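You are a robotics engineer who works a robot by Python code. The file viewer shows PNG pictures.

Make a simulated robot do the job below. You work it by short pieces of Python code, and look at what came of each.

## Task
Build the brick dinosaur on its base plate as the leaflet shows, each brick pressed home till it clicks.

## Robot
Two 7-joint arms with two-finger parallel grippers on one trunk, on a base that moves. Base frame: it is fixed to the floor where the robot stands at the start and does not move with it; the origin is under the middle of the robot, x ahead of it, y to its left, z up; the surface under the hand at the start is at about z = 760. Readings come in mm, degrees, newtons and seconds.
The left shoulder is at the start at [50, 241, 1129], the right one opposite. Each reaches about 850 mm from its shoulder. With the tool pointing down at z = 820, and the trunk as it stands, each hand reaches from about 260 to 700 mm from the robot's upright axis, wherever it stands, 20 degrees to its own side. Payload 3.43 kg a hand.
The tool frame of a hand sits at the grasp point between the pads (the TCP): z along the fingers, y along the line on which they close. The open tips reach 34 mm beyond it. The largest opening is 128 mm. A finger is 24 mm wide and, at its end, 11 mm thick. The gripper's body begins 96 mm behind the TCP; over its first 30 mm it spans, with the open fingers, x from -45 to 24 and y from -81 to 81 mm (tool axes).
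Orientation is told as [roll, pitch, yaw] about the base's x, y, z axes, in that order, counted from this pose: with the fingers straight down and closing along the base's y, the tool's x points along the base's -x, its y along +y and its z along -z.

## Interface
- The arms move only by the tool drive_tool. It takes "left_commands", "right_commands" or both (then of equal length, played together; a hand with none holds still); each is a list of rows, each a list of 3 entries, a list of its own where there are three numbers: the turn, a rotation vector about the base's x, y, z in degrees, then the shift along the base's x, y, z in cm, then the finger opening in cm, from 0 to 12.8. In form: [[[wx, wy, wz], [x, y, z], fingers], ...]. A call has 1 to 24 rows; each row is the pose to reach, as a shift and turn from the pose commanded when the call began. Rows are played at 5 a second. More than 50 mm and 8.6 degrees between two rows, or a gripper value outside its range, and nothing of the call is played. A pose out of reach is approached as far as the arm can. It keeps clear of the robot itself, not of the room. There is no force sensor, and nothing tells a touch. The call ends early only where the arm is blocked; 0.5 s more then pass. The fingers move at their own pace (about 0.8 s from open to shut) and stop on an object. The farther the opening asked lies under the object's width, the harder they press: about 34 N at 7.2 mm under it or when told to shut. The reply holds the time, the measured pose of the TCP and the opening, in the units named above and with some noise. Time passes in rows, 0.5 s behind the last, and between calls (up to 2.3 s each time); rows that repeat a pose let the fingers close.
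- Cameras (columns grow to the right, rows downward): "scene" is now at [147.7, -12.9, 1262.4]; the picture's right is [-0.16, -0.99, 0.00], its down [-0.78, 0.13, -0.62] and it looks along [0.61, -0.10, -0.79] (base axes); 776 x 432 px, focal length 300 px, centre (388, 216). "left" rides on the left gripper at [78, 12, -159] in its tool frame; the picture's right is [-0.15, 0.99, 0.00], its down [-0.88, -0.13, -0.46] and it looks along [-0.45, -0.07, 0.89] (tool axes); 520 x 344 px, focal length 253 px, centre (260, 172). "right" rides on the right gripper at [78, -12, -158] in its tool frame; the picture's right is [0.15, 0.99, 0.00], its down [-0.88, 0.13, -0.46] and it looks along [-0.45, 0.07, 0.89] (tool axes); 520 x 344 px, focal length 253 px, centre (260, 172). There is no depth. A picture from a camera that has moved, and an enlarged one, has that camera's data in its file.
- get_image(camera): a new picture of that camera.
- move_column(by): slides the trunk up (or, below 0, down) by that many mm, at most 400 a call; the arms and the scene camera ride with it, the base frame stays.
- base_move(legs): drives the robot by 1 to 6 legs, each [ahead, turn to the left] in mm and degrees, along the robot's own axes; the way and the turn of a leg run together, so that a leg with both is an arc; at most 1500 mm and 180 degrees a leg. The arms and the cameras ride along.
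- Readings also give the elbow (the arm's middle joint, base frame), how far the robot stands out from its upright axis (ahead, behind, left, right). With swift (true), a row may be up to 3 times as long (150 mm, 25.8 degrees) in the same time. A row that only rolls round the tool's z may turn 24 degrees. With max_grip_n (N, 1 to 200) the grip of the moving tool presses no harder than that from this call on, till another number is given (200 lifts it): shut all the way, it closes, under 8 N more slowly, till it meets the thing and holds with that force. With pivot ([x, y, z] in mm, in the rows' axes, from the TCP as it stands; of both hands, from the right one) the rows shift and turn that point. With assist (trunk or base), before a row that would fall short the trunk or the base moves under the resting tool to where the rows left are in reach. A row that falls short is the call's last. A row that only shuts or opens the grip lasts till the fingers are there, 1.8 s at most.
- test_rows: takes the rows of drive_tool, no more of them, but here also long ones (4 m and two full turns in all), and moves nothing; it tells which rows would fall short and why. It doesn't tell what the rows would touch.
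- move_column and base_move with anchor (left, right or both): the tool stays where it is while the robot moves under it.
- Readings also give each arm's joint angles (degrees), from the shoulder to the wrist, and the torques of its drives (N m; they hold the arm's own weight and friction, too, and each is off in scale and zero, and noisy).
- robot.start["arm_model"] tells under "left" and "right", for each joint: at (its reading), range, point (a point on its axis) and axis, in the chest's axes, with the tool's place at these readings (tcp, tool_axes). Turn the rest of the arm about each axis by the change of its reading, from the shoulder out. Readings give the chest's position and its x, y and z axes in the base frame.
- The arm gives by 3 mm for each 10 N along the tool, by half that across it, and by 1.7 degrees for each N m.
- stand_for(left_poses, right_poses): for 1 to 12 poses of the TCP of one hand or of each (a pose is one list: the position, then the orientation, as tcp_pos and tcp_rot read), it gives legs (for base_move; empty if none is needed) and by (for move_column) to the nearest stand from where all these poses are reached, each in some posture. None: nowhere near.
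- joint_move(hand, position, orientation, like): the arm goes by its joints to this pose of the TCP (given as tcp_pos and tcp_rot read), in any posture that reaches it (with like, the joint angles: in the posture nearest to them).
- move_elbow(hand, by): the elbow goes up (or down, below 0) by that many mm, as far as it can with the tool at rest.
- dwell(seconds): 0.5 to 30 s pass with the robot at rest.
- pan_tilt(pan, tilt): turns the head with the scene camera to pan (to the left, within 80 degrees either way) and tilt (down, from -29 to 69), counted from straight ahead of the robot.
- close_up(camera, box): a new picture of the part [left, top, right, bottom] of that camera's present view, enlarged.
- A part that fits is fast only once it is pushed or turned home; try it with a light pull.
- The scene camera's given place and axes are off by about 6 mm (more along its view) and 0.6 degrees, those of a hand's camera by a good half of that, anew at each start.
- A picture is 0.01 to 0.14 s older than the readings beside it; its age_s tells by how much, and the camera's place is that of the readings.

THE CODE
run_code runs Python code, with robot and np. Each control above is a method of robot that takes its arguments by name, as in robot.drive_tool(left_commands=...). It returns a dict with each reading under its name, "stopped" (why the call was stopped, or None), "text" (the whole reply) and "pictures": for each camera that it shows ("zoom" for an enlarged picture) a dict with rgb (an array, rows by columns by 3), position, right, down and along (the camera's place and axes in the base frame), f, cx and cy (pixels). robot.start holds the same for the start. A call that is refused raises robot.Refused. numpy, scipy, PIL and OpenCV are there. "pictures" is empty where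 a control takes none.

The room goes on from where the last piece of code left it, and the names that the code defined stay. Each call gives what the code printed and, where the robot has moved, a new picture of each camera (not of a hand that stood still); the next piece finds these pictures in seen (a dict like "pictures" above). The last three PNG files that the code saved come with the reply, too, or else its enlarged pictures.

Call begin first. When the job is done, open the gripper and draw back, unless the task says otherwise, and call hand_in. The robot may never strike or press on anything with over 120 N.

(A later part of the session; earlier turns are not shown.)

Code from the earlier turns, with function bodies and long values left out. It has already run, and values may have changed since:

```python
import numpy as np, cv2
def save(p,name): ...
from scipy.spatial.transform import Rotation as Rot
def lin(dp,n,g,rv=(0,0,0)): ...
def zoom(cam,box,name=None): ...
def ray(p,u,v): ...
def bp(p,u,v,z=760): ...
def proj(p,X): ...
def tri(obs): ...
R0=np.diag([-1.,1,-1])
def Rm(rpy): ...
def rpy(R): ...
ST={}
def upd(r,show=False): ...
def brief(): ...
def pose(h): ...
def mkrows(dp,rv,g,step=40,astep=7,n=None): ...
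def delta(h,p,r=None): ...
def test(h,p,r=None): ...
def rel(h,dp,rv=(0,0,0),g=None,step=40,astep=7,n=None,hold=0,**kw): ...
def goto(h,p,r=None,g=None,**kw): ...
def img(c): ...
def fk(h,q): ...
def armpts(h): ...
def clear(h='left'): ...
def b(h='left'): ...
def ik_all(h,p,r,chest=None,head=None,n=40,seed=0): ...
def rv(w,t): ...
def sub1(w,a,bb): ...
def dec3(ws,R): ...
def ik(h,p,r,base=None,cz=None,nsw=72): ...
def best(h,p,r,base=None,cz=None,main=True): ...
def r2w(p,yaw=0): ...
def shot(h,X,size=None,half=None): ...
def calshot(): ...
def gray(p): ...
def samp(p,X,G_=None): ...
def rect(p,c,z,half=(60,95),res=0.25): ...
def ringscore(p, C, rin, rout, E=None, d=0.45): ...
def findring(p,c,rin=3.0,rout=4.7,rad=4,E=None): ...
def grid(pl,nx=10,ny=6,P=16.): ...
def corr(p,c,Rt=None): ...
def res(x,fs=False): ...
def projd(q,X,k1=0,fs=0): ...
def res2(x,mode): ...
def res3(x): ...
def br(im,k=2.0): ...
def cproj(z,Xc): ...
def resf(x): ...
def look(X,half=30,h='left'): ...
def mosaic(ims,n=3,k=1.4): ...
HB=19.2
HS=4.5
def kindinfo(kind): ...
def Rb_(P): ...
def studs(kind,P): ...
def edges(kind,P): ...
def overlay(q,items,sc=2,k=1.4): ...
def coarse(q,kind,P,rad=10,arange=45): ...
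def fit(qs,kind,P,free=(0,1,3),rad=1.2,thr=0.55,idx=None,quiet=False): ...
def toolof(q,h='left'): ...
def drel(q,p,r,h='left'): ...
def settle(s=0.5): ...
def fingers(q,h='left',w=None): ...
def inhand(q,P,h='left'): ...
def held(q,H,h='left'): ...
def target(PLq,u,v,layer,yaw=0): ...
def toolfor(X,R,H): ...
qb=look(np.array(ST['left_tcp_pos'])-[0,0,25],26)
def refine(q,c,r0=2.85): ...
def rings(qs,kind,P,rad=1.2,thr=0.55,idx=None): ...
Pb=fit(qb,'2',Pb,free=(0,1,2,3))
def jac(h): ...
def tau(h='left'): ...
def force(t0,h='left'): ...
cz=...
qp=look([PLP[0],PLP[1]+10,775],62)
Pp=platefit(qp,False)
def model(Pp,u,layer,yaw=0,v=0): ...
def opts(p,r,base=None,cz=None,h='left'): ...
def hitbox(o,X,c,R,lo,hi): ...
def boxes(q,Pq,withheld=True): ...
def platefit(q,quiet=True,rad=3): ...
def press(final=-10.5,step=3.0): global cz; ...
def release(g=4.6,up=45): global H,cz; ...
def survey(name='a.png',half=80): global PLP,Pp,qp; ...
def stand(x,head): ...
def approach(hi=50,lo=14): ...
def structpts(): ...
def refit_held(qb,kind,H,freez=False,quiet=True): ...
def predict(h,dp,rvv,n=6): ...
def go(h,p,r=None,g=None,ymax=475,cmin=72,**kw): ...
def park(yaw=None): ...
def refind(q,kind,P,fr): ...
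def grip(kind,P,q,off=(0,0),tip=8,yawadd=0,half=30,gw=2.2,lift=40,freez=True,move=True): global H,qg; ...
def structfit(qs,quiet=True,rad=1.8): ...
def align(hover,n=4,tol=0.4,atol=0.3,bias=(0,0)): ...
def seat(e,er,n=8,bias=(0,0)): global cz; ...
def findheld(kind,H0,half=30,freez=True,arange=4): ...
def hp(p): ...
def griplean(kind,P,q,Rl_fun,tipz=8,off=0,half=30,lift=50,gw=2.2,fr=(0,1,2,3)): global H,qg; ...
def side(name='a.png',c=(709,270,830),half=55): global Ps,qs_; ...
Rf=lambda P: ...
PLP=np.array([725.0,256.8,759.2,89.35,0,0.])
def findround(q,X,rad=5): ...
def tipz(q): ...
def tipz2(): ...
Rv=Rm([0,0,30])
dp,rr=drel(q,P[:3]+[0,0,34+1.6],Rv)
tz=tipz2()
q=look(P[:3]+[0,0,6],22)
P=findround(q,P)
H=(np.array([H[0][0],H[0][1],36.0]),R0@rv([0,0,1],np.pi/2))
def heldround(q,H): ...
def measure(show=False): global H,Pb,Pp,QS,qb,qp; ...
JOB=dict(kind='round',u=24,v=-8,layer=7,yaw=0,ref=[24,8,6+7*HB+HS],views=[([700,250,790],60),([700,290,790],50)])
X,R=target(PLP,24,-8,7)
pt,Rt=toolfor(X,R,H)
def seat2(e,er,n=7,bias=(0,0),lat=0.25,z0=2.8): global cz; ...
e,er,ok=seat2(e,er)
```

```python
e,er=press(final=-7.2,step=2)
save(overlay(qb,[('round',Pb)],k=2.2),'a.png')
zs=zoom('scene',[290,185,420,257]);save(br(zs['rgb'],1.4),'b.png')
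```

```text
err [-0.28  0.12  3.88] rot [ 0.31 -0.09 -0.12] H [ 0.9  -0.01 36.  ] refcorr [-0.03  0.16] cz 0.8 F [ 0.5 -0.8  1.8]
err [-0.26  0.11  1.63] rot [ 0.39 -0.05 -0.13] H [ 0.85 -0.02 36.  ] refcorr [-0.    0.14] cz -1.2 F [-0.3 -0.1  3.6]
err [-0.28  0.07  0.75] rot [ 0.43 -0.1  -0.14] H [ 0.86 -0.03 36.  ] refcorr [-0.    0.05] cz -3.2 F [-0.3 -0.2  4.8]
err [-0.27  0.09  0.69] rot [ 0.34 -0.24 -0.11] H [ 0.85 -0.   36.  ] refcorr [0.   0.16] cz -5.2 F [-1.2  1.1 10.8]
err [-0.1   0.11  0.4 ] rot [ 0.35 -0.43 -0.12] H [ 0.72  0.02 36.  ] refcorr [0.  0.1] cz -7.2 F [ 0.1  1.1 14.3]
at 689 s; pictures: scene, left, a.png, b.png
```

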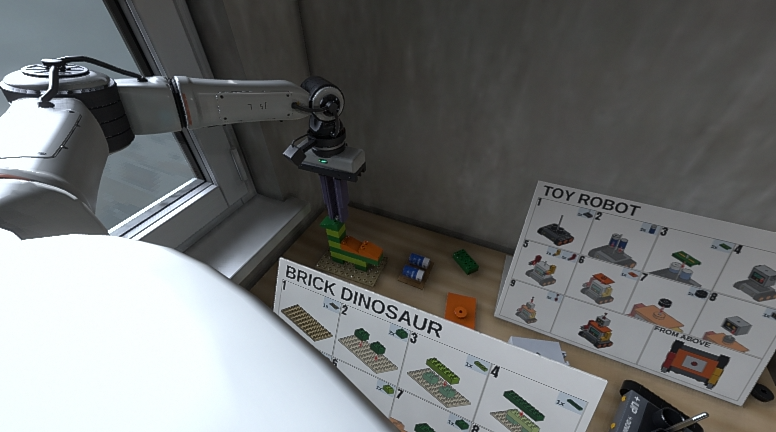

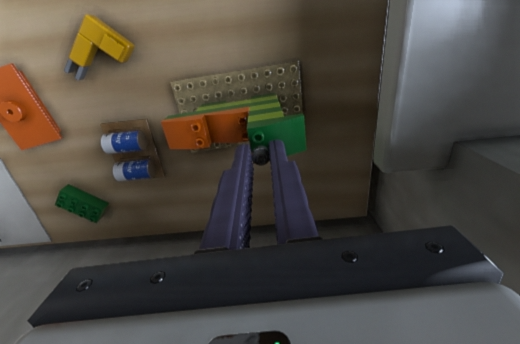

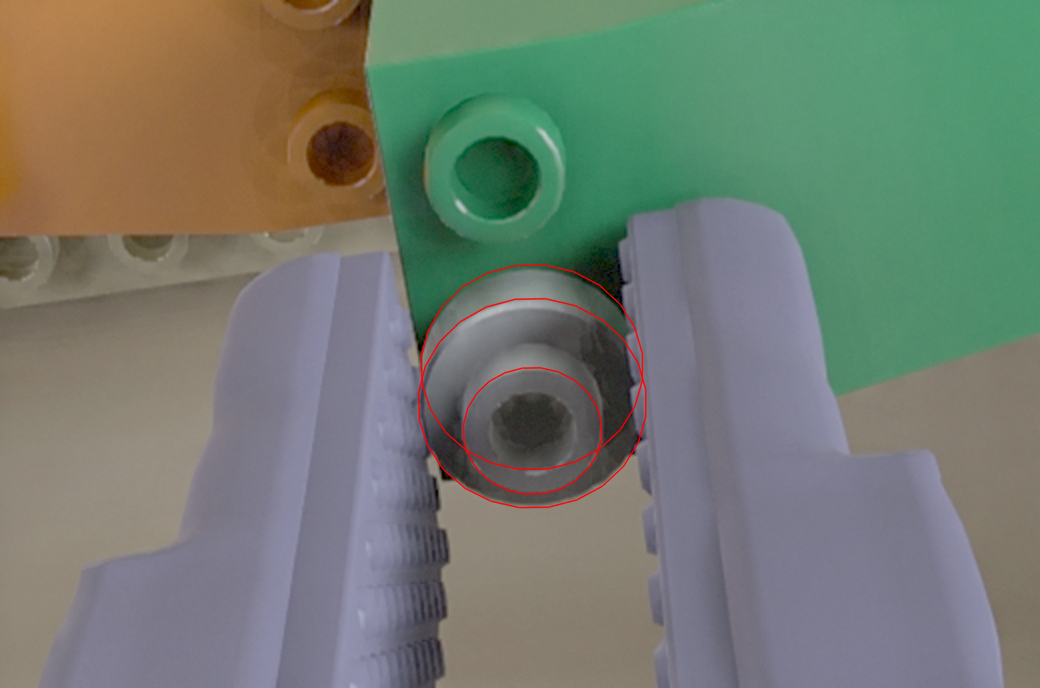

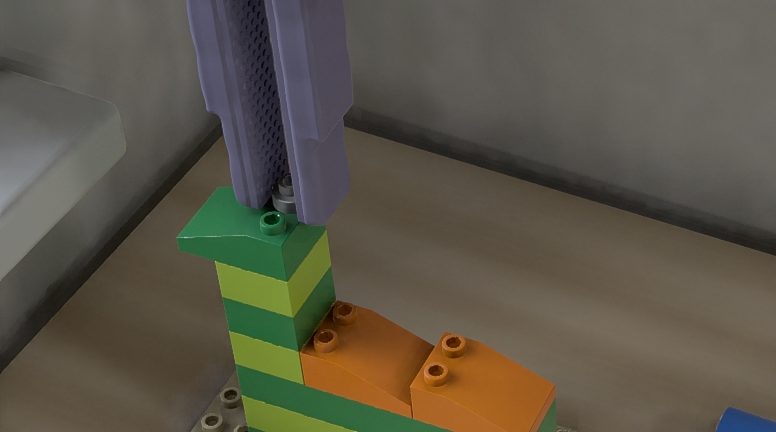

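```python
cz-=1.0   # the stop lay about 0.7 higher than the model's zero
release(g=3.0,up=35);settle()
q=look([725,281,903],26);save(overlay(q,[],k=1.5),'a.png')
go('left',[700,200,1040],[0,0,45],g=3.6)
park(120);settle()
zs=zoom('scene',[290,195,420,285]);save(br(zs['rgb'],1.3),'b.png')
```

```text
left [609.4, -134.0, 1134.6] [0.5, -0.2, 99.3] w 36.0 elb [576.7, 163.7, 1339.0] q [110.8, 18.9, -93.5, 84.5, -70.3, 95.4, 6.2] clr [264, 311, 153] t 699.2
at 700 s; pictures: scene, left, a.png, b.png
```

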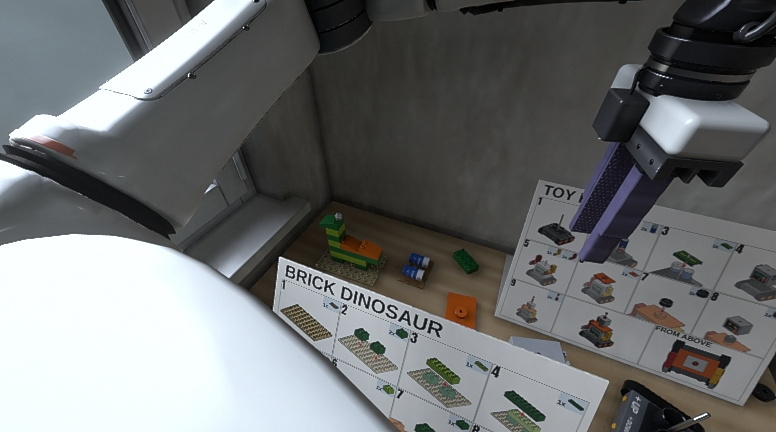

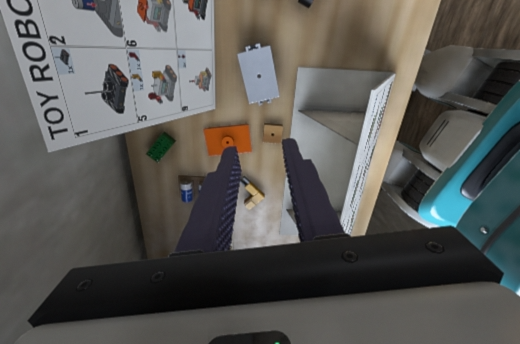

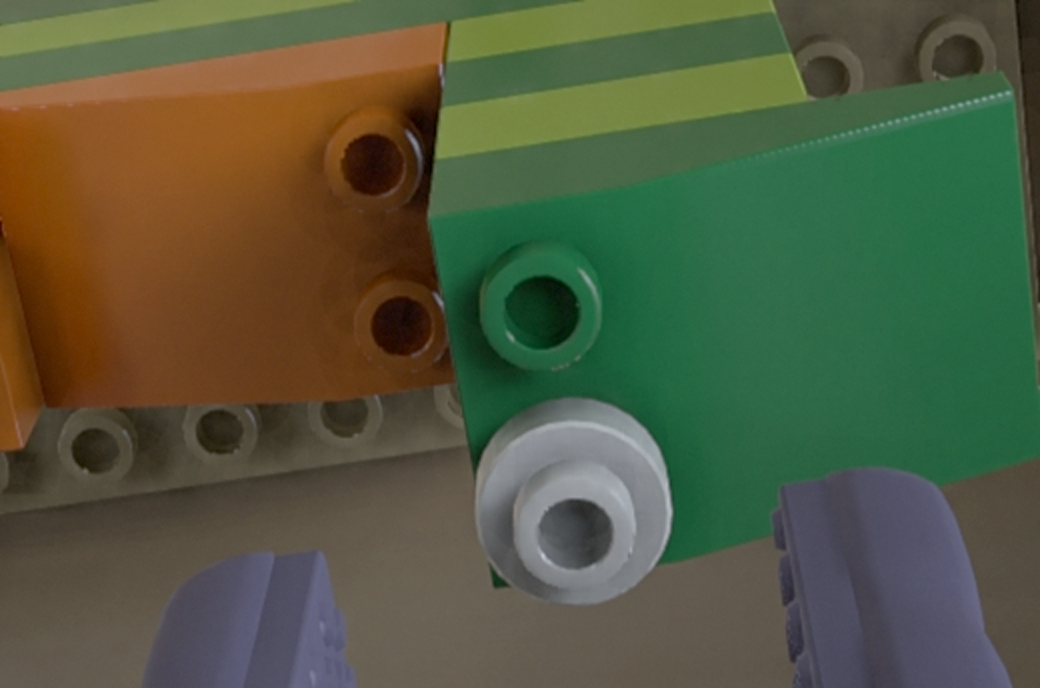

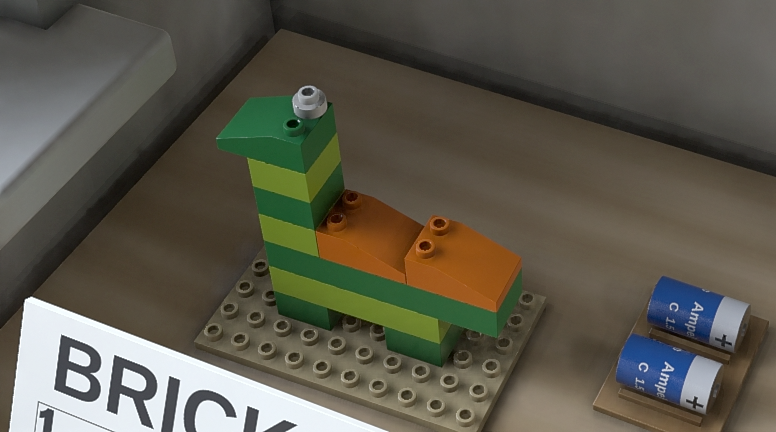

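```python
opts([328,-394,795],[0,0,90],[55,-20,-65])
upd(robot.base_move(legs=[[0,21],[-98,0],[0,-65]]));print(ST['robot x, y, heading']);b()
upd(robot.pan_tilt(pan=15,tilt=50))
go('left',[328,-400,1000],[0,0,90],g=3.2);b()
go('left',[328,-394,822],[0,0,90],step=25);settle();b()
q=look([328,-390,765],34);P=findround(q,[328,-390,759.2]);print(tipz(q))
save(overlay(q,[('round',P)],k=1),'a.png')
```

```text
[328, -394, 795] [0, 0, 90] [55, -20, -65]
    [  98.    6. -143.   85.  -71.   40.   41.] [ 444. -234. 1258.] 4 200
    [  89.   15. -127.   85.  -88.   53.   45.] [ 483. -210. 1211.] 20 157
    [  76.   22. -108.   85. -102.   67.   43.] [ 502. -182. 1153.] 39 105
    [  62.   23.  -87.   85. -115.   80.   39.] [ 498. -154. 1092.] 35 51
    [  48.   20.  -67.   85. -129.   91.   32.] [ 472. -130. 1036.] 24 20
[55.3, -22.4, -64.4]
left [310.7, -417.1, 1133.8] [0.5, 0.2, 55.8] w 36.0 elb [492.0, -179.6, 1333.9] q [110.8, 19.3, -93.3, 84.8, -70.4, 95.2, 6.0] clr [268, 299, 313] t 704.9
left [327.0, -398.8, 999.5] [-0.1, 0.2, 90.0] w 32.0 elb [519.3, -173.8, 1282.9] q [101.2, 24.7, -103.2, 96.0, -80.8, 80.7, 43.7] clr [235, 240, 272] t 707.8
left [328.2, -397.4, 822.6] [-0.1, -0.1, 90.0] w 32.0 elb [499.8, -188.6, 1189.8] q [83.1, 20.0, -113.0, 87.1, -95.9, 64.6, 44.1] clr [154, 138, 271] t 710.4
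round [ 327.02 -391.81  770.1 ] score 1.22 r 2.97
[27.0, 29.4]
at 710 s; pictures: scene, right, left, a.png
```

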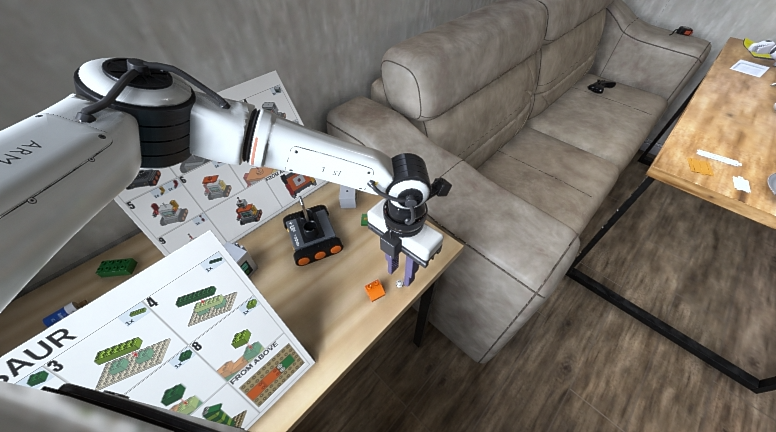

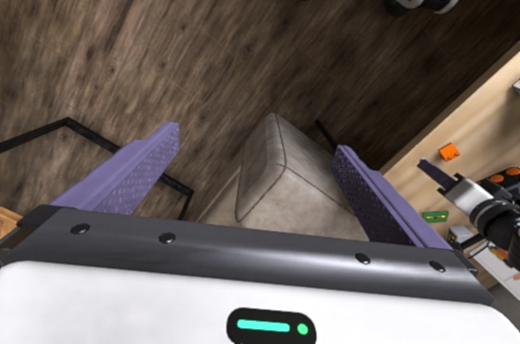

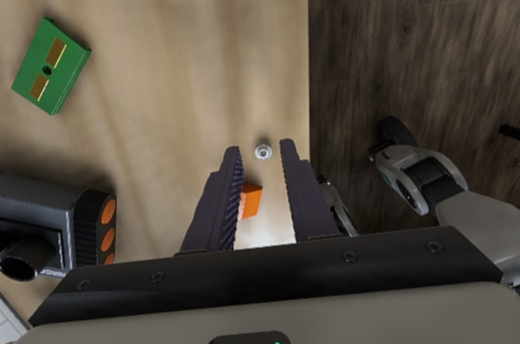

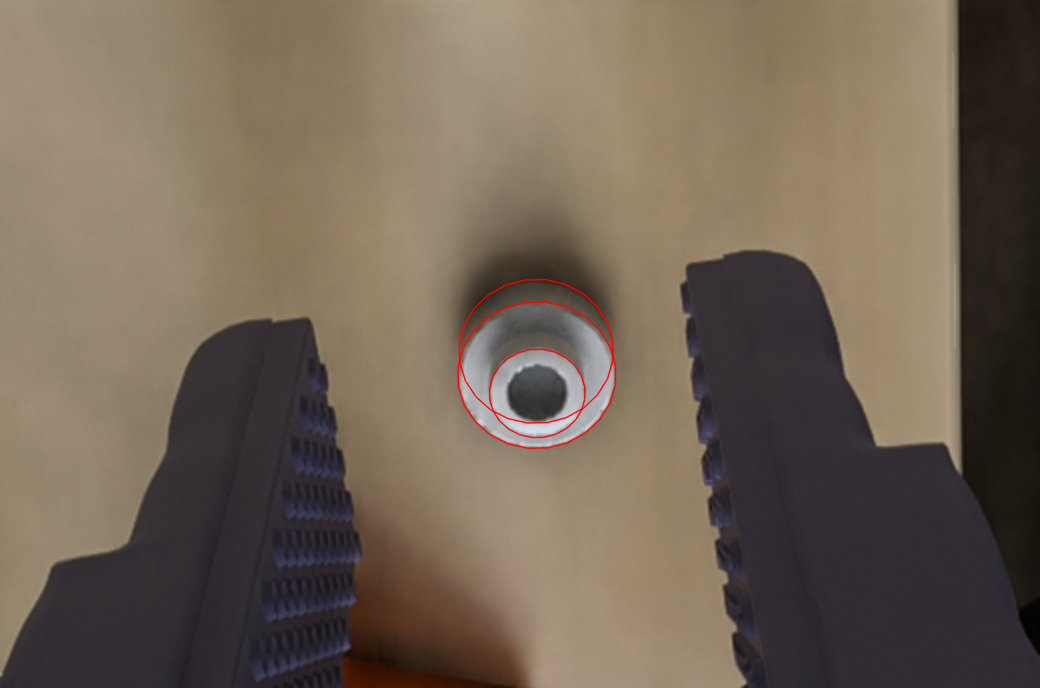

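```python
Rv=Rm([0,0,90]);t0=tau()
def goal(P,h): return P[:3]+[0,-4.2,34+h]
dp,rr=drel(q,goal(P,8),Rv);dp[2]=8-np.mean(tipz(q))
rel('left',dp,rr,step=5);settle();q=look(P[:3]+[0,0,6],22);P=findround(q,P);print(tipz(q),inhand(q,P)[0],force(t0));z1=np.mean(tipz(q))
dp,rr=drel(q,goal(P,4.5),Rv);dp[2]=4.5-z1
rel('left',dp*[.6,.6,1],step=1.5);settle();q=look(P[:3]+[0,0,6],22);P=findround(q,P);print(tipz(q),inhand(q,P)[0],force(t0));z2=0.6*np.mean(tipz(q))+0.4*4.5
dp,rr=drel(q,goal(P,1.6),Rv);dp[2]=1.6-z2
rel('left',dp*[.5,.5,1],step=1.5);settle();q=look(P[:3]+[0,0,6],22);P=findround(q,P);print(tipz(q),inhand(q,P)[0],force(t0))
save(overlay(q,[('round',P)],k=1),'a.png')
```

```text
round [ 327.33 -391.16  770.1 ] score 1.24 r 2.99
[8.6, 10.0] [-4.07  0.77 42.59] [-0.34 -0.95 -1.55]
round [ 327.34 -391.16  770.1 ] score 1.24 r 3.01
[4.3, 4.3] [-4.09  0.59 38.35] [-0.29 -0.58 -0.92]
round [ 327.98 -391.42  770.1 ] score 1.24 r 3.02
[1.2, 0.6] [-4.79 -0.17 35.16] [-0.5  -0.18 -0.52]
at 715 s; pictures: scene, left, a.png
```

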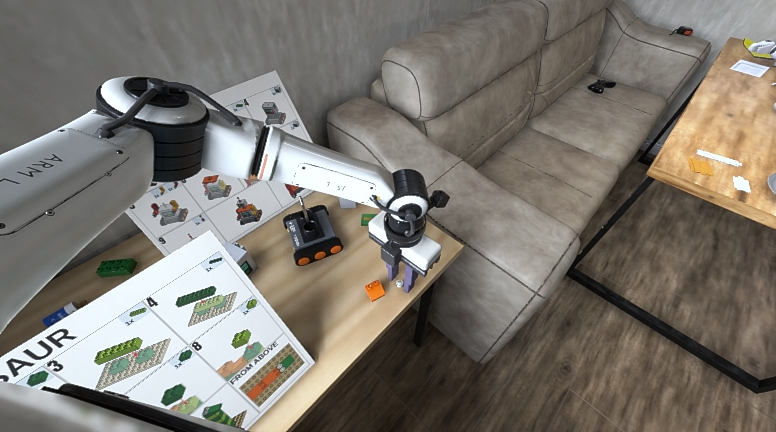

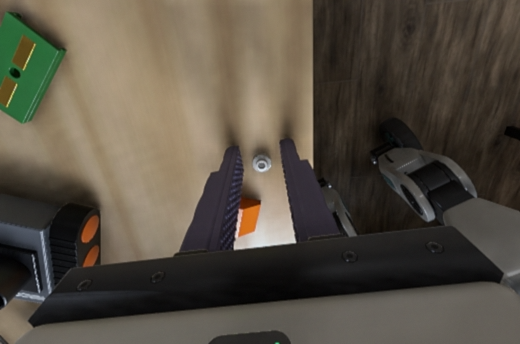

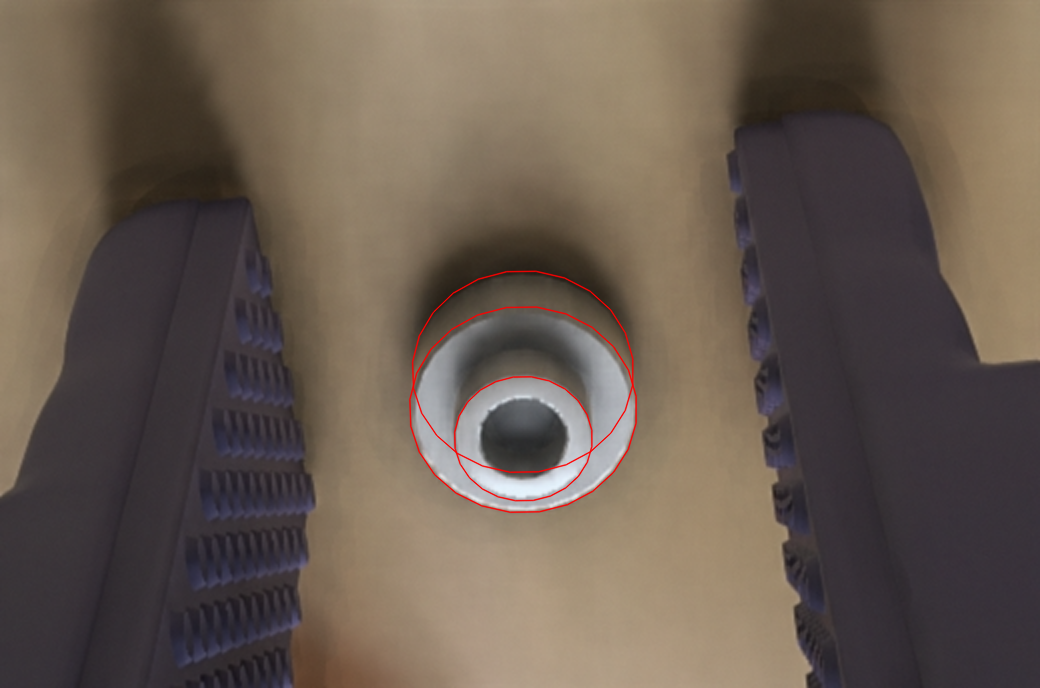

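```python
rel('left',[0,0,0],g=2.0,hold=0,max_grip_n=20);rel('left',[0,0,0],g=0.6,hold=3);settle();print(ST['left_grip_width'])
q=look(P[:3]+[0,0,6],22);P=findround(q,P);H=inhand(q,P);print(H[0],tipz(q))
rel('left',[0,0,10],step=3);settle()
H=(np.array([H[0][0],H[0][1],35.5]),R0@rv([0,0,1],np.pi/2))
p0,R_=pose('left');q=look(p0+R_@H[0]+[0,0,6],22);P1,H=heldround(q,H);print(H[0]);save(overlay(q,[('round',P1)],k=1.5),'a.png')
go('left',[328,-400,1000],[0,0,60],step=30);go('left',r2w([470,60,1135])[0],[0,0,-10]);b()
stand(155,-8);upd(robot.pan_tilt(pan=28,tilt=45));b()
```

```text
14.9
round [ 326.67 -390.85  770.1 ] score 1.18 r 3.01
[-4.78  0.   34.68] [0.6, 0.6]
[-5.25 -0.03 35.5 ]
left [310.3, -420.4, 1134.8] [0.0, 0.3, -10.0] w 14.9 elb [490.5, -182.6, 1326.8] q [108.9, 18.9, -90.7, 84.1, -72.5, 97.1, -59.6] clr [266, 292, 316] t 724.0
base [161.4, -22.3, -8.1]
left [629.0, -27.9, 1136.5] [0.0, 0.3, 46.7] w 14.9 elb [530.7, 253.3, 1329.5] q [108.9, 18.9, -90.7, 84.1, -72.5, 97.1, -59.4] clr [278, 298, 165] t 730.0
at 730 s; pictures: scene, right, left, a.png
```

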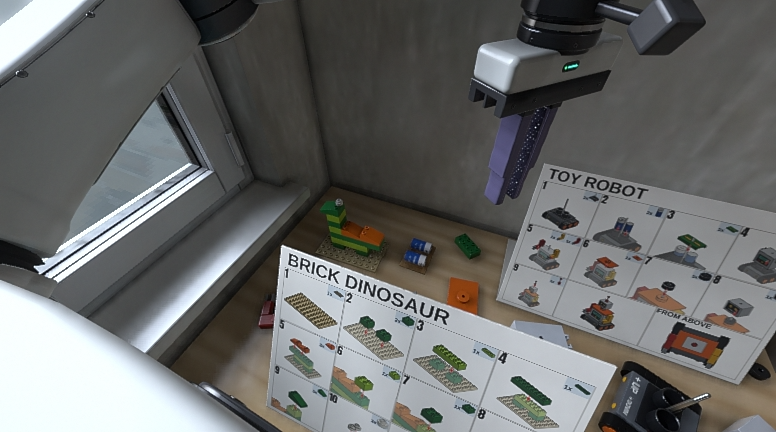

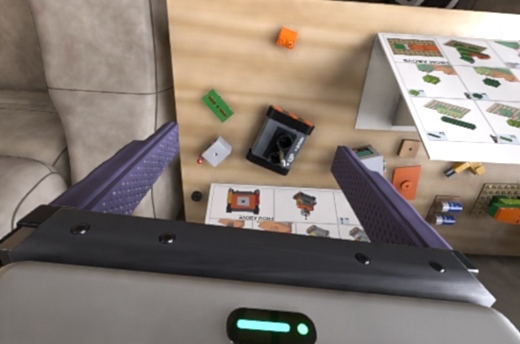

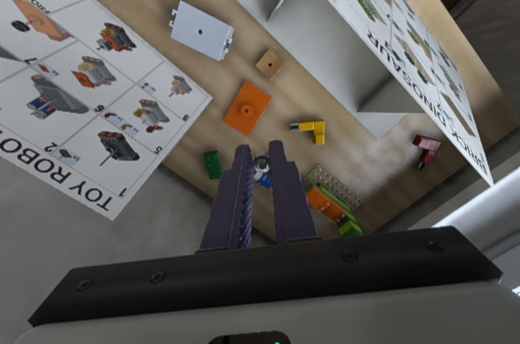

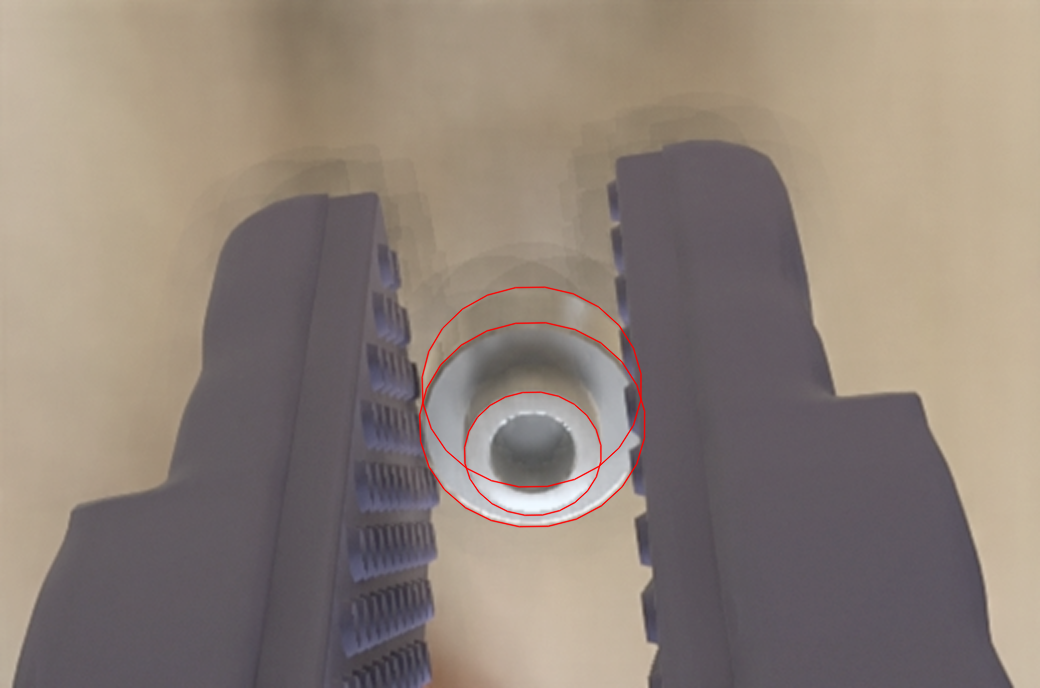

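```python
JOB=dict(kind='round',u=24,v=8,layer=7,yaw=0,ref=[24,-8,6+7*HB+6.4+HS],views=[([700,250,790],60),([700,290,790],50)])
X,R=target(PLP,24,8,7);pt,Rt=toolfor(X,R,H);print(pt,rpy(Rt))
go('left',[690,180,1110],Rt);b()
go('left',[pt[0]-2,pt[1],990],Rt);b()
go('left',pt+[-2,0,22],Rt,step=12);b()
e,er=measure(True)
e,er=align(9.5,n=2,tol=0.6,bias=(-1.4,0))
save(np.vstack([overlay(q_,[('plate',Pp),('round',Pb),('slope',model(Pp,40,6)),('round',model(Pp,24,7,0,-8))],k=1.8) for q_ in (QS[0],qb)]),'a.png')
```

```text
[712.02 280.98 935.1 ] [ 0.    0.   -0.65]
left [694.5, 178.5, 1110.0] [0.2, 0.0, -0.4] w 14.9 elb [488.1, 390.1, 1288.8] q [103.8, 46.2, -89.7, 86.8, -81.0, 100.8, -131.3] clr [276, 287, 199] t 732.6
left [707.4, 281.1, 988.6] [-0.4, -0.1, -1.2] w 14.9 elb [450.1, 435.1, 1236.5] q [91.1, 58.3, -93.2, 85.5, -89.0, 87.6, -146.2] clr [271, 238, 196] t 733.9
left [710.7, 281.4, 957.0] [0.2, 0.1, -0.4] w 14.9 elb [453.5, 432.1, 1228.9] q [89.4, 57.3, -96.2, 84.1, -89.8, 83.5, -146.0] clr [265, 222, 199] t 735.0
struct [724.92, 257.64, 758.14, 89.42, 0.14, -0.06] n 48 rms 0.037
err [-1.49 -0.48 21.97] rot [ 0.1  -0.05  0.04] H [-5.11  0.02 35.5 ] refcorr [0.15 0.6 ] 
err [-1.45 -0.39 22.04] rot [ 0.09 -0.05  0.04] H [-5.09  0.04 35.5 ] refcorr [0.16 0.58] 
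err [-2.18  0.37  9.04] rot [ 0.3  -0.06  0.09] H [-5.08  0.   35.5 ] refcorr [0.09 0.09] 
err [-2.13  0.35  9.26] rot [ 0.29 -0.1   0.08] H [-5.12  0.01 35.5 ] refcorr [0.11 0.12]
at 738 s; pictures: scene, left, a.png
```

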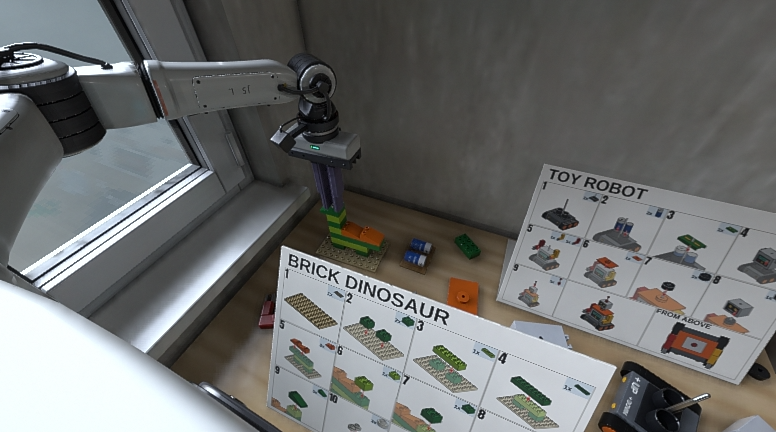

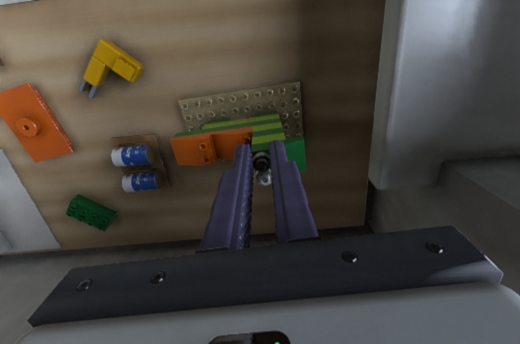

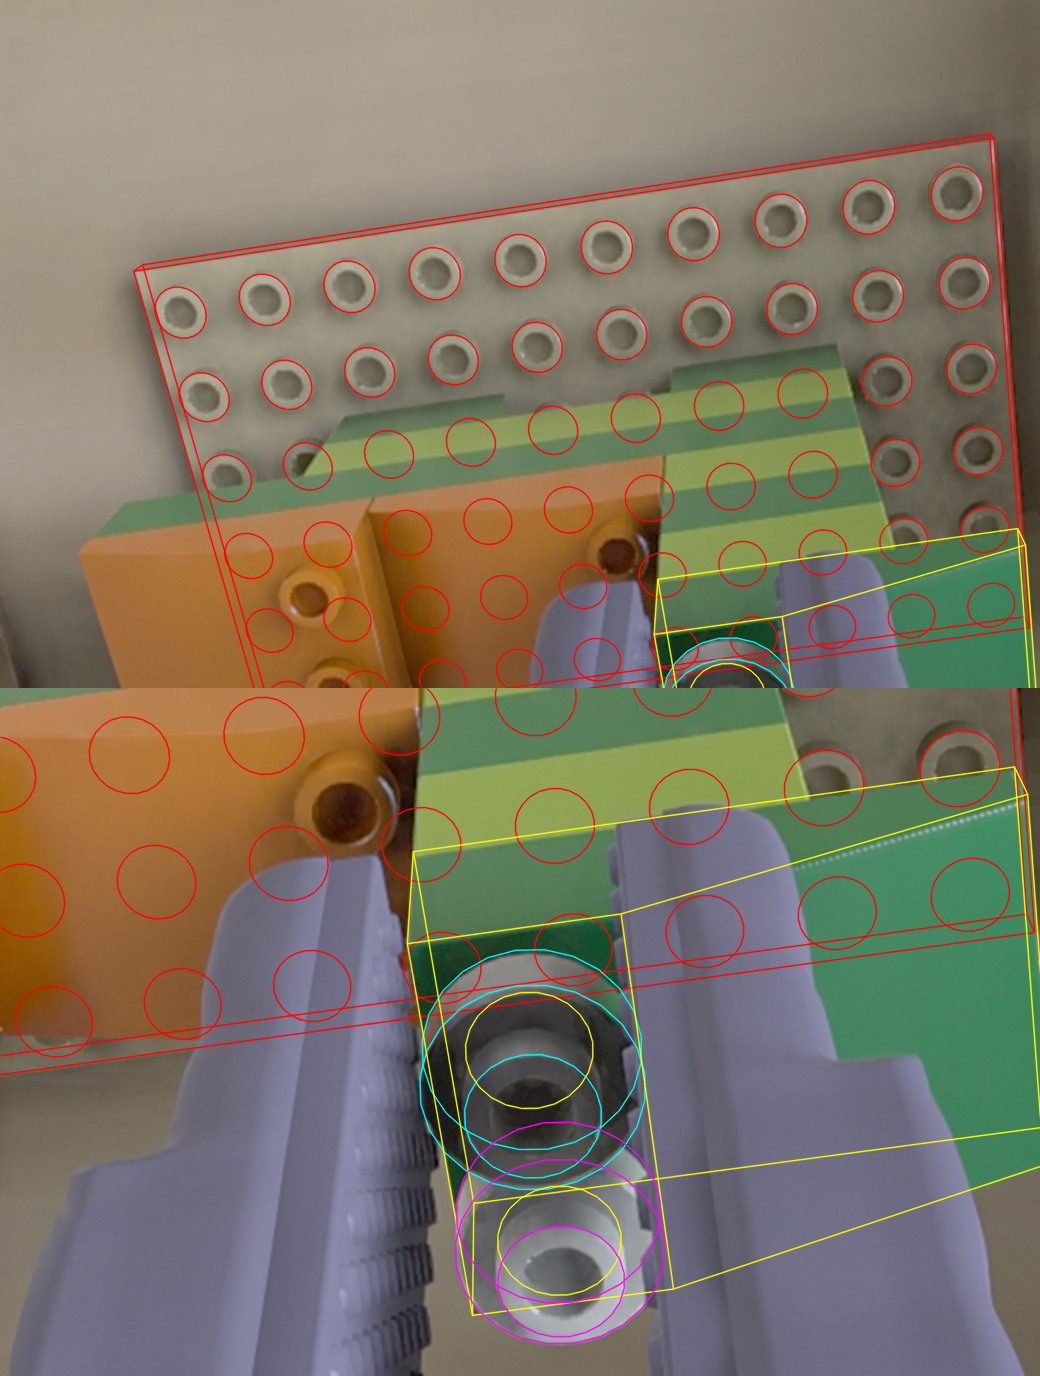

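```python
e,er,ok=seat2(e,er,bias=(-0.6,0),n=8);print(ok)
save(overlay(qb,[('round',Pb)],k=2.2),'a.png')
```

```text
err [-2.05 -0.2   4.5 ] rot [ 0.29 -0.16  0.07] H [-5.08 -0.01 35.5 ] refcorr [0.08 0.13] cz 2.8 F [ 0.3 -0.6  1.4]
err [-1.05  0.18  4.52] rot [ 0.28 -0.13  0.09] H [-5.1  -0.03 35.5 ] refcorr [0.08 0.13] cz 2.8 F [-1.2 -0.2  2.9]
err [-0.22 -0.16  3.57] rot [ 0.24 -0.1   0.16] H [-5.07 -0.01 35.5 ] refcorr [0.1  0.18] cz 2.8 F [-0.2 -0.7  0.6]
True
at 742 s; pictures: scene, left, a.png
```

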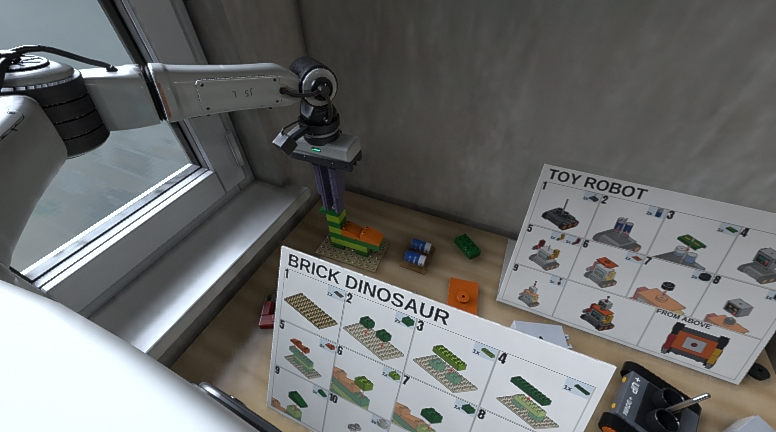

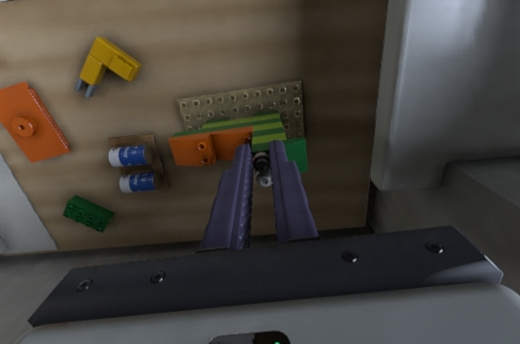

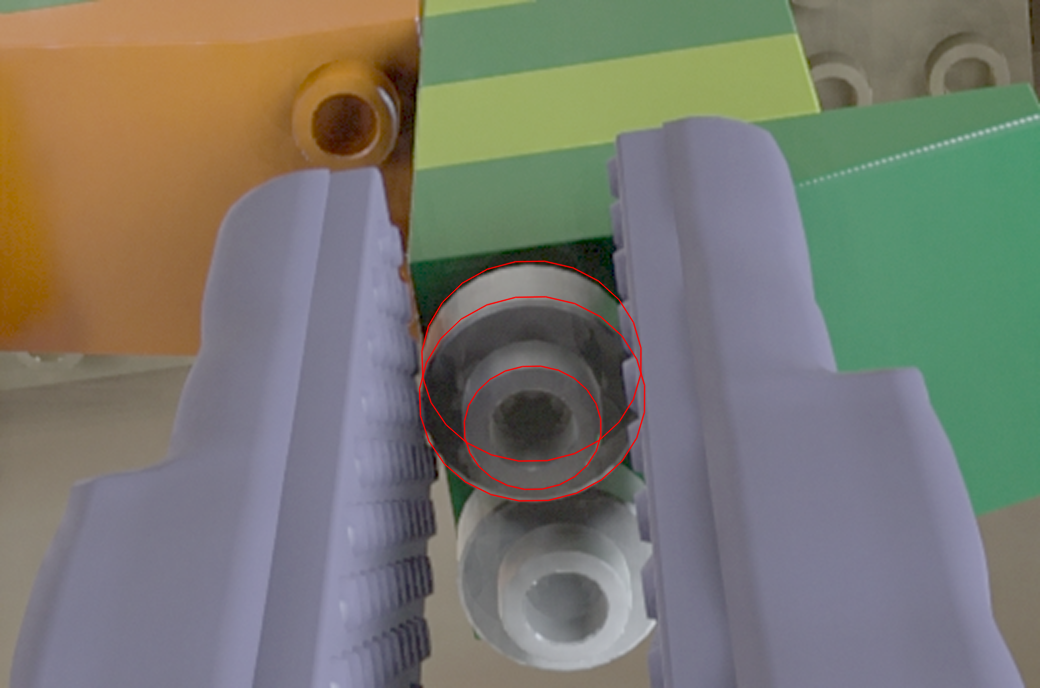

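```python
e,er=press(final=-7.2,step=2)
save(overlay(qb,[('round',Pb)],k=2.2),'a.png')
```

```text
err [-0.18 -0.23  2.99] rot [ 0.15 -0.16  0.16] H [-5.1  -0.03 35.5 ] refcorr [0.12 0.44] cz 0.8 F [-1.   0.1  3.4]
err [-0.18 -0.19  1.64] rot [ 0.26 -0.18  0.2 ] H [-5.07 -0.03 35.5 ] refcorr [0.08 0.1 ] cz -1.2 F [-1.1  0.2  4. ]
err [-0.25 -0.19  0.38] rot [ 0.26 -0.19  0.19] H [-5.09 -0.03 35.5 ] refcorr [0.12 0.15] cz -3.2 F [-1.1  0.2  3.7]
err [-0.27 -0.2   0.37] rot [ 0.26 -0.24  0.18] H [-5.07 -0.04 35.5 ] refcorr [0.16 0.15] cz -5.2 F [-3.1  0.1  7.7]
err [-0.12 -0.22  0.18] rot [ 0.15 -0.35  0.19] H [-5.11 -0.02 35.5 ] refcorr [0.21 0.41] cz -7.2 F [-3.   0.6 10.5]
at 747 s; pictures: scene, left, a.png
```

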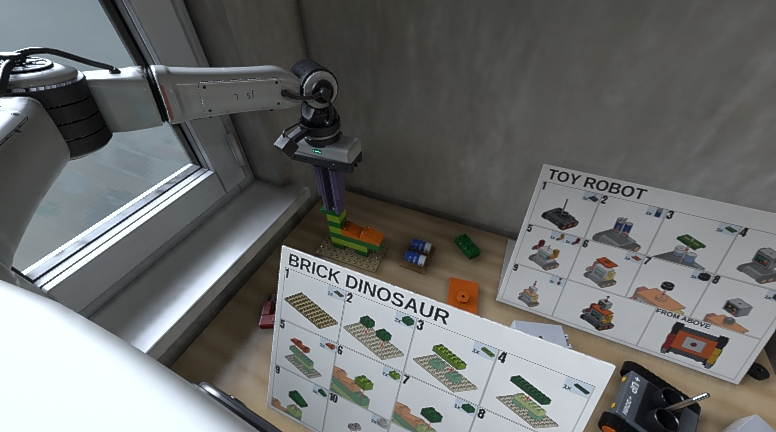

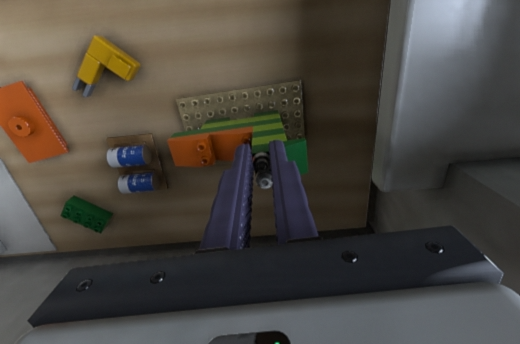

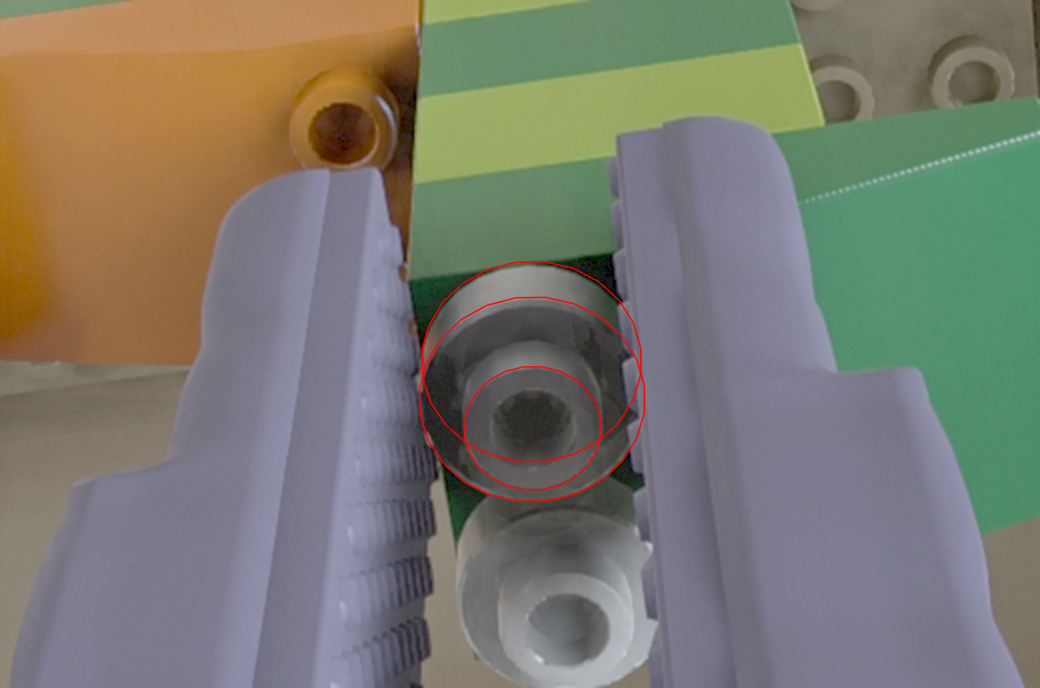

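```python
import inspect
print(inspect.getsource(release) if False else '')
cz-=1.0
release(g=3.0,up=35)
print(ST.keys() if isinstance(ST,dict) else ST)
```

```text
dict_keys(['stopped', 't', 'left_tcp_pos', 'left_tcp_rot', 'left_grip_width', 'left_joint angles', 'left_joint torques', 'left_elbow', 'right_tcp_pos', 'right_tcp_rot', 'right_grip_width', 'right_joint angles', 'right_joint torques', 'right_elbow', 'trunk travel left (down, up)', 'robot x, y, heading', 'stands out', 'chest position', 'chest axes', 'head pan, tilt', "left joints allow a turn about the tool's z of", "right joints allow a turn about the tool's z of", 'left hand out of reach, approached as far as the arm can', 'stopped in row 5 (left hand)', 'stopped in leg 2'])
at 751 s; pictures: scene, left
```

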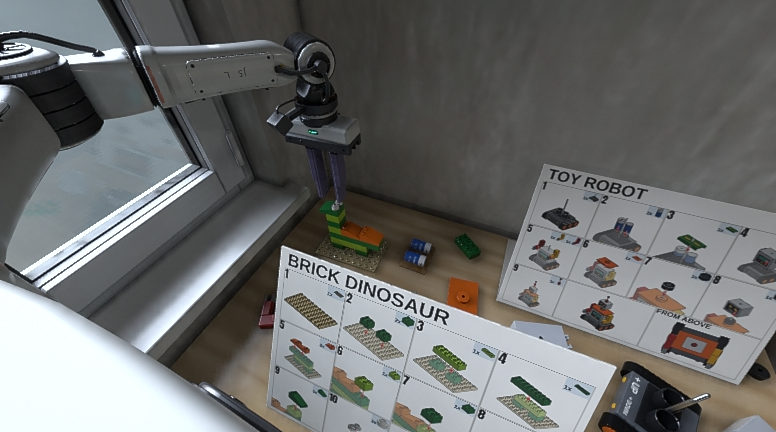

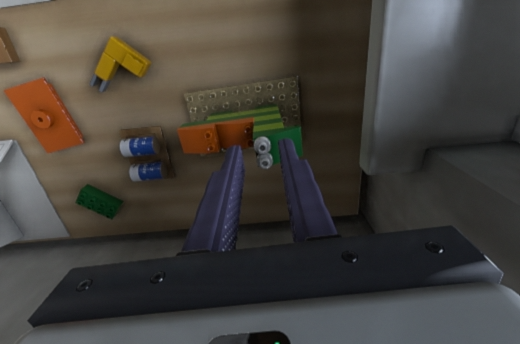

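```python
q=look([725,281,903],26)
try:
    overlay(q,[])
except Exception as e: print(e)
z=zoom('scene',[290,185,420,285])
print(type(z))
print(ST['left_tcp_pos'],ST['left_tcp_rot'],ST['left_grip_width'])
```

```text
<class 'dict'>
[713.9, 283.1, 972.4] [0.2, 0.2, -0.4] 29.9
at 751 s; pictures: 2243_zoom.png, 2244_zoom.png
```

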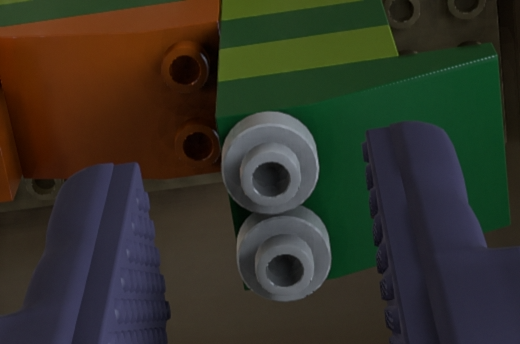

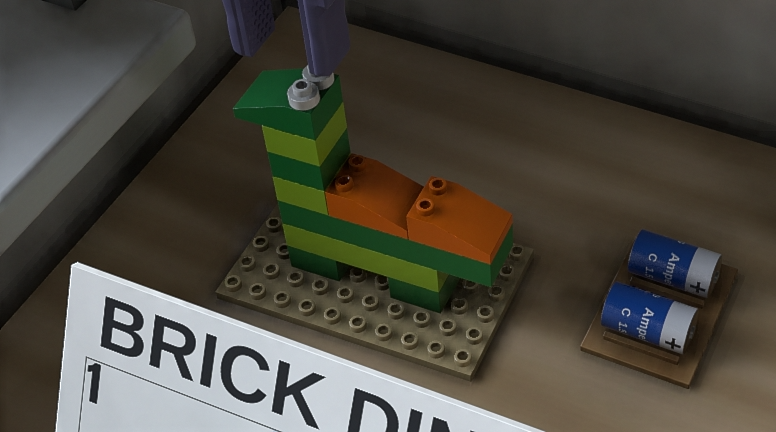

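```python
go('left',[700,200,1040],[0,0,45],g=3.6)
park(120)
print(ST['left_tcp_pos'],ST['left_tcp_rot'],ST['left_grip_width'],ST['left_elbow'],ST['stopped'])
```

```text
left [631.3, -27.3, 1137.2] [0.0, 0.1, 112.3] w 35.7 elb [526.8, 252.4, 1335.2] q [110.0, 18.8, -92.1, 83.8, -71.6, 96.2, 5.7] clr [282, 305, 169] t 756.0
[631.3, -27.3, 1137.2] [0.0, 0.1, 112.3] 35.7 [526.8, 252.4, 1335.2] None
at 756 s; pictures: scene, left
```

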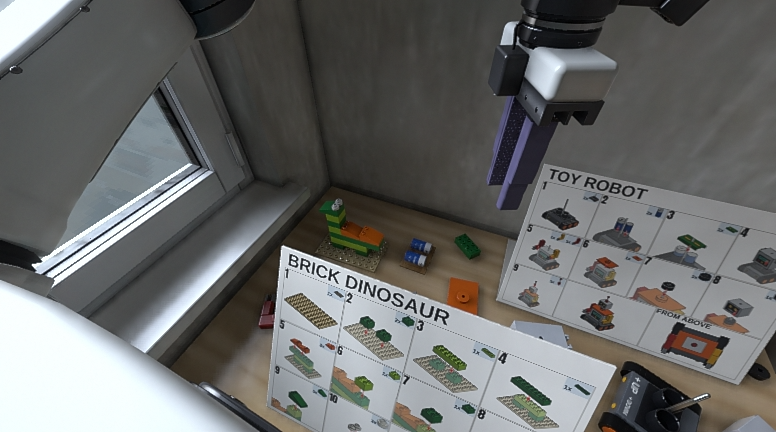

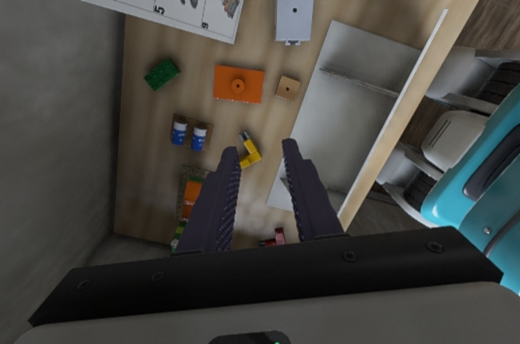

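```python
r=robot.drive_tool(left_commands=[[[0,0,0],[0,0,0],12.8]])
print(r['left_grip_width'],r['stopped'])
z=zoom('scene',[295,190,410,280])
save(br(z['rgb'],1.4),'final_model.png')
r=robot.pan_tilt(pan=15,tilt=62)
p=robot.get_image(camera='scene')['pictures']['scene']
save(p['rgb'],'final_scene.png')
```

```text
128.2 None
at 758 s; pictures: scene, left, final_model.png, final_scene.png
```

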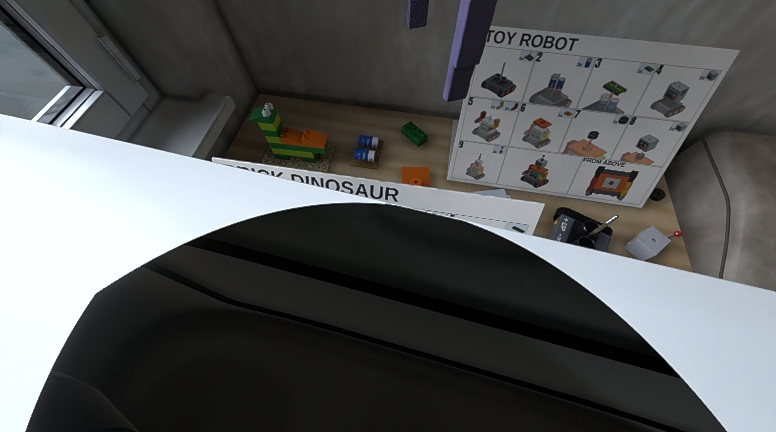

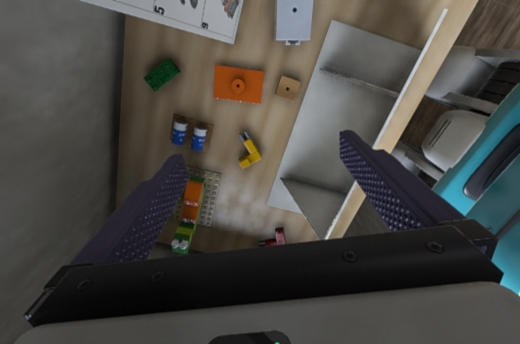

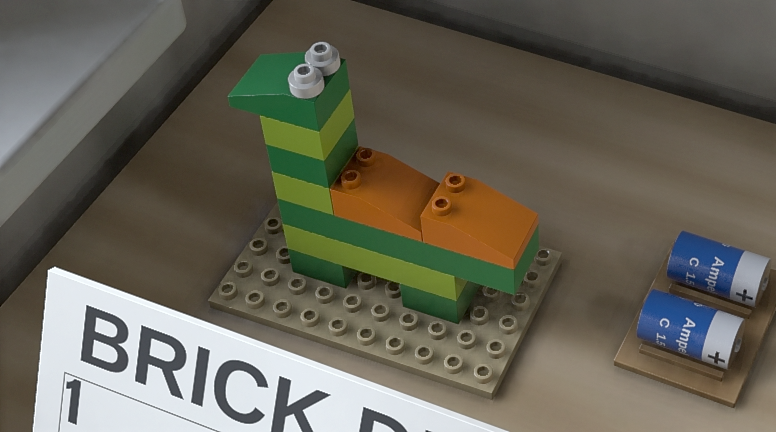

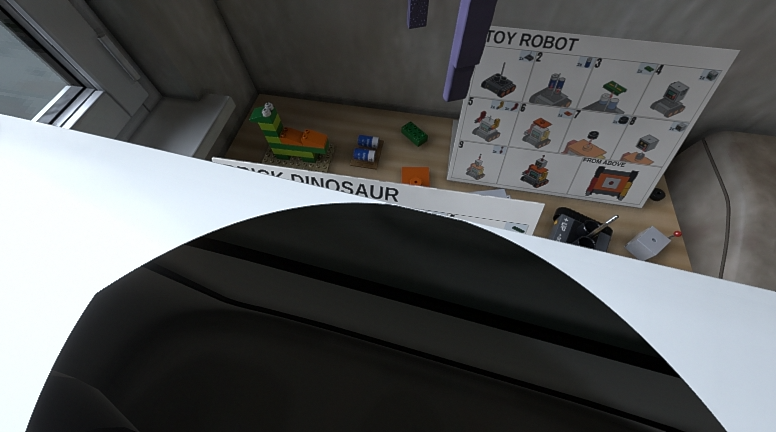

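```python
r=robot.pan_tilt(pan=15,tilt=45)
import glob,os
print(sorted(glob.glob('*.png'),key=os.path.getmtime)[:60])
save(robot.start['pictures']['scene']['rgb'],'start_scene.png')
```

```text
['c.png', 'b.png', 'a.png', 'final_model.png', 'final_scene.png']
at 759 s; pictures: scene, start_scene.png
```

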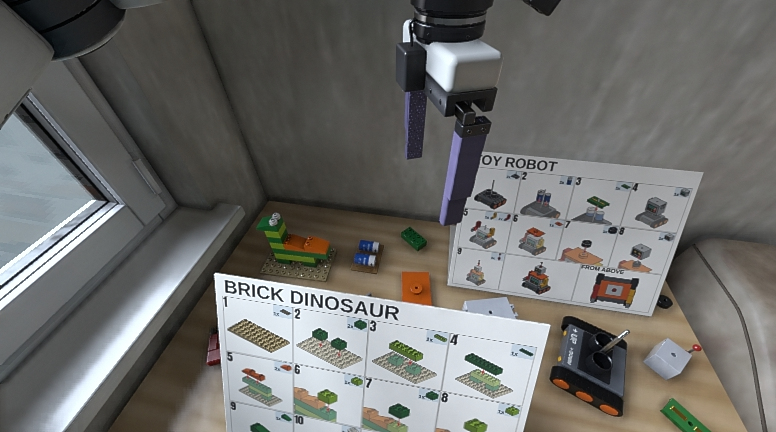

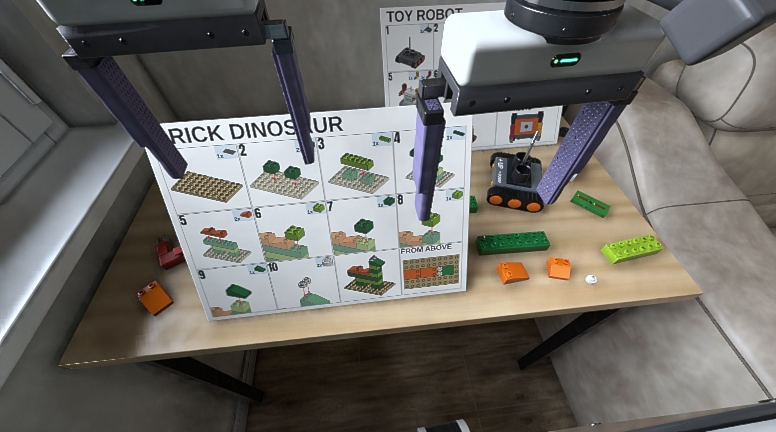

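```python
import cv2
im=robot.start['pictures']['scene']['rgb'][240:310,330:470]
save(cv2.resize(np.asarray(im),None,fx=6,fy=6,interpolation=cv2.INTER_CUBIC),'a.png')
z=zoom('scene',[235,200,365,290])
save(br(z['rgb'],1.3),'b.png')
z=zoom('left',[140,150,270,265])
save(br(z['rgb'],1.5),'c.png')
```

```text
at 759 s; pictures: a.png, b.png, c.png
```

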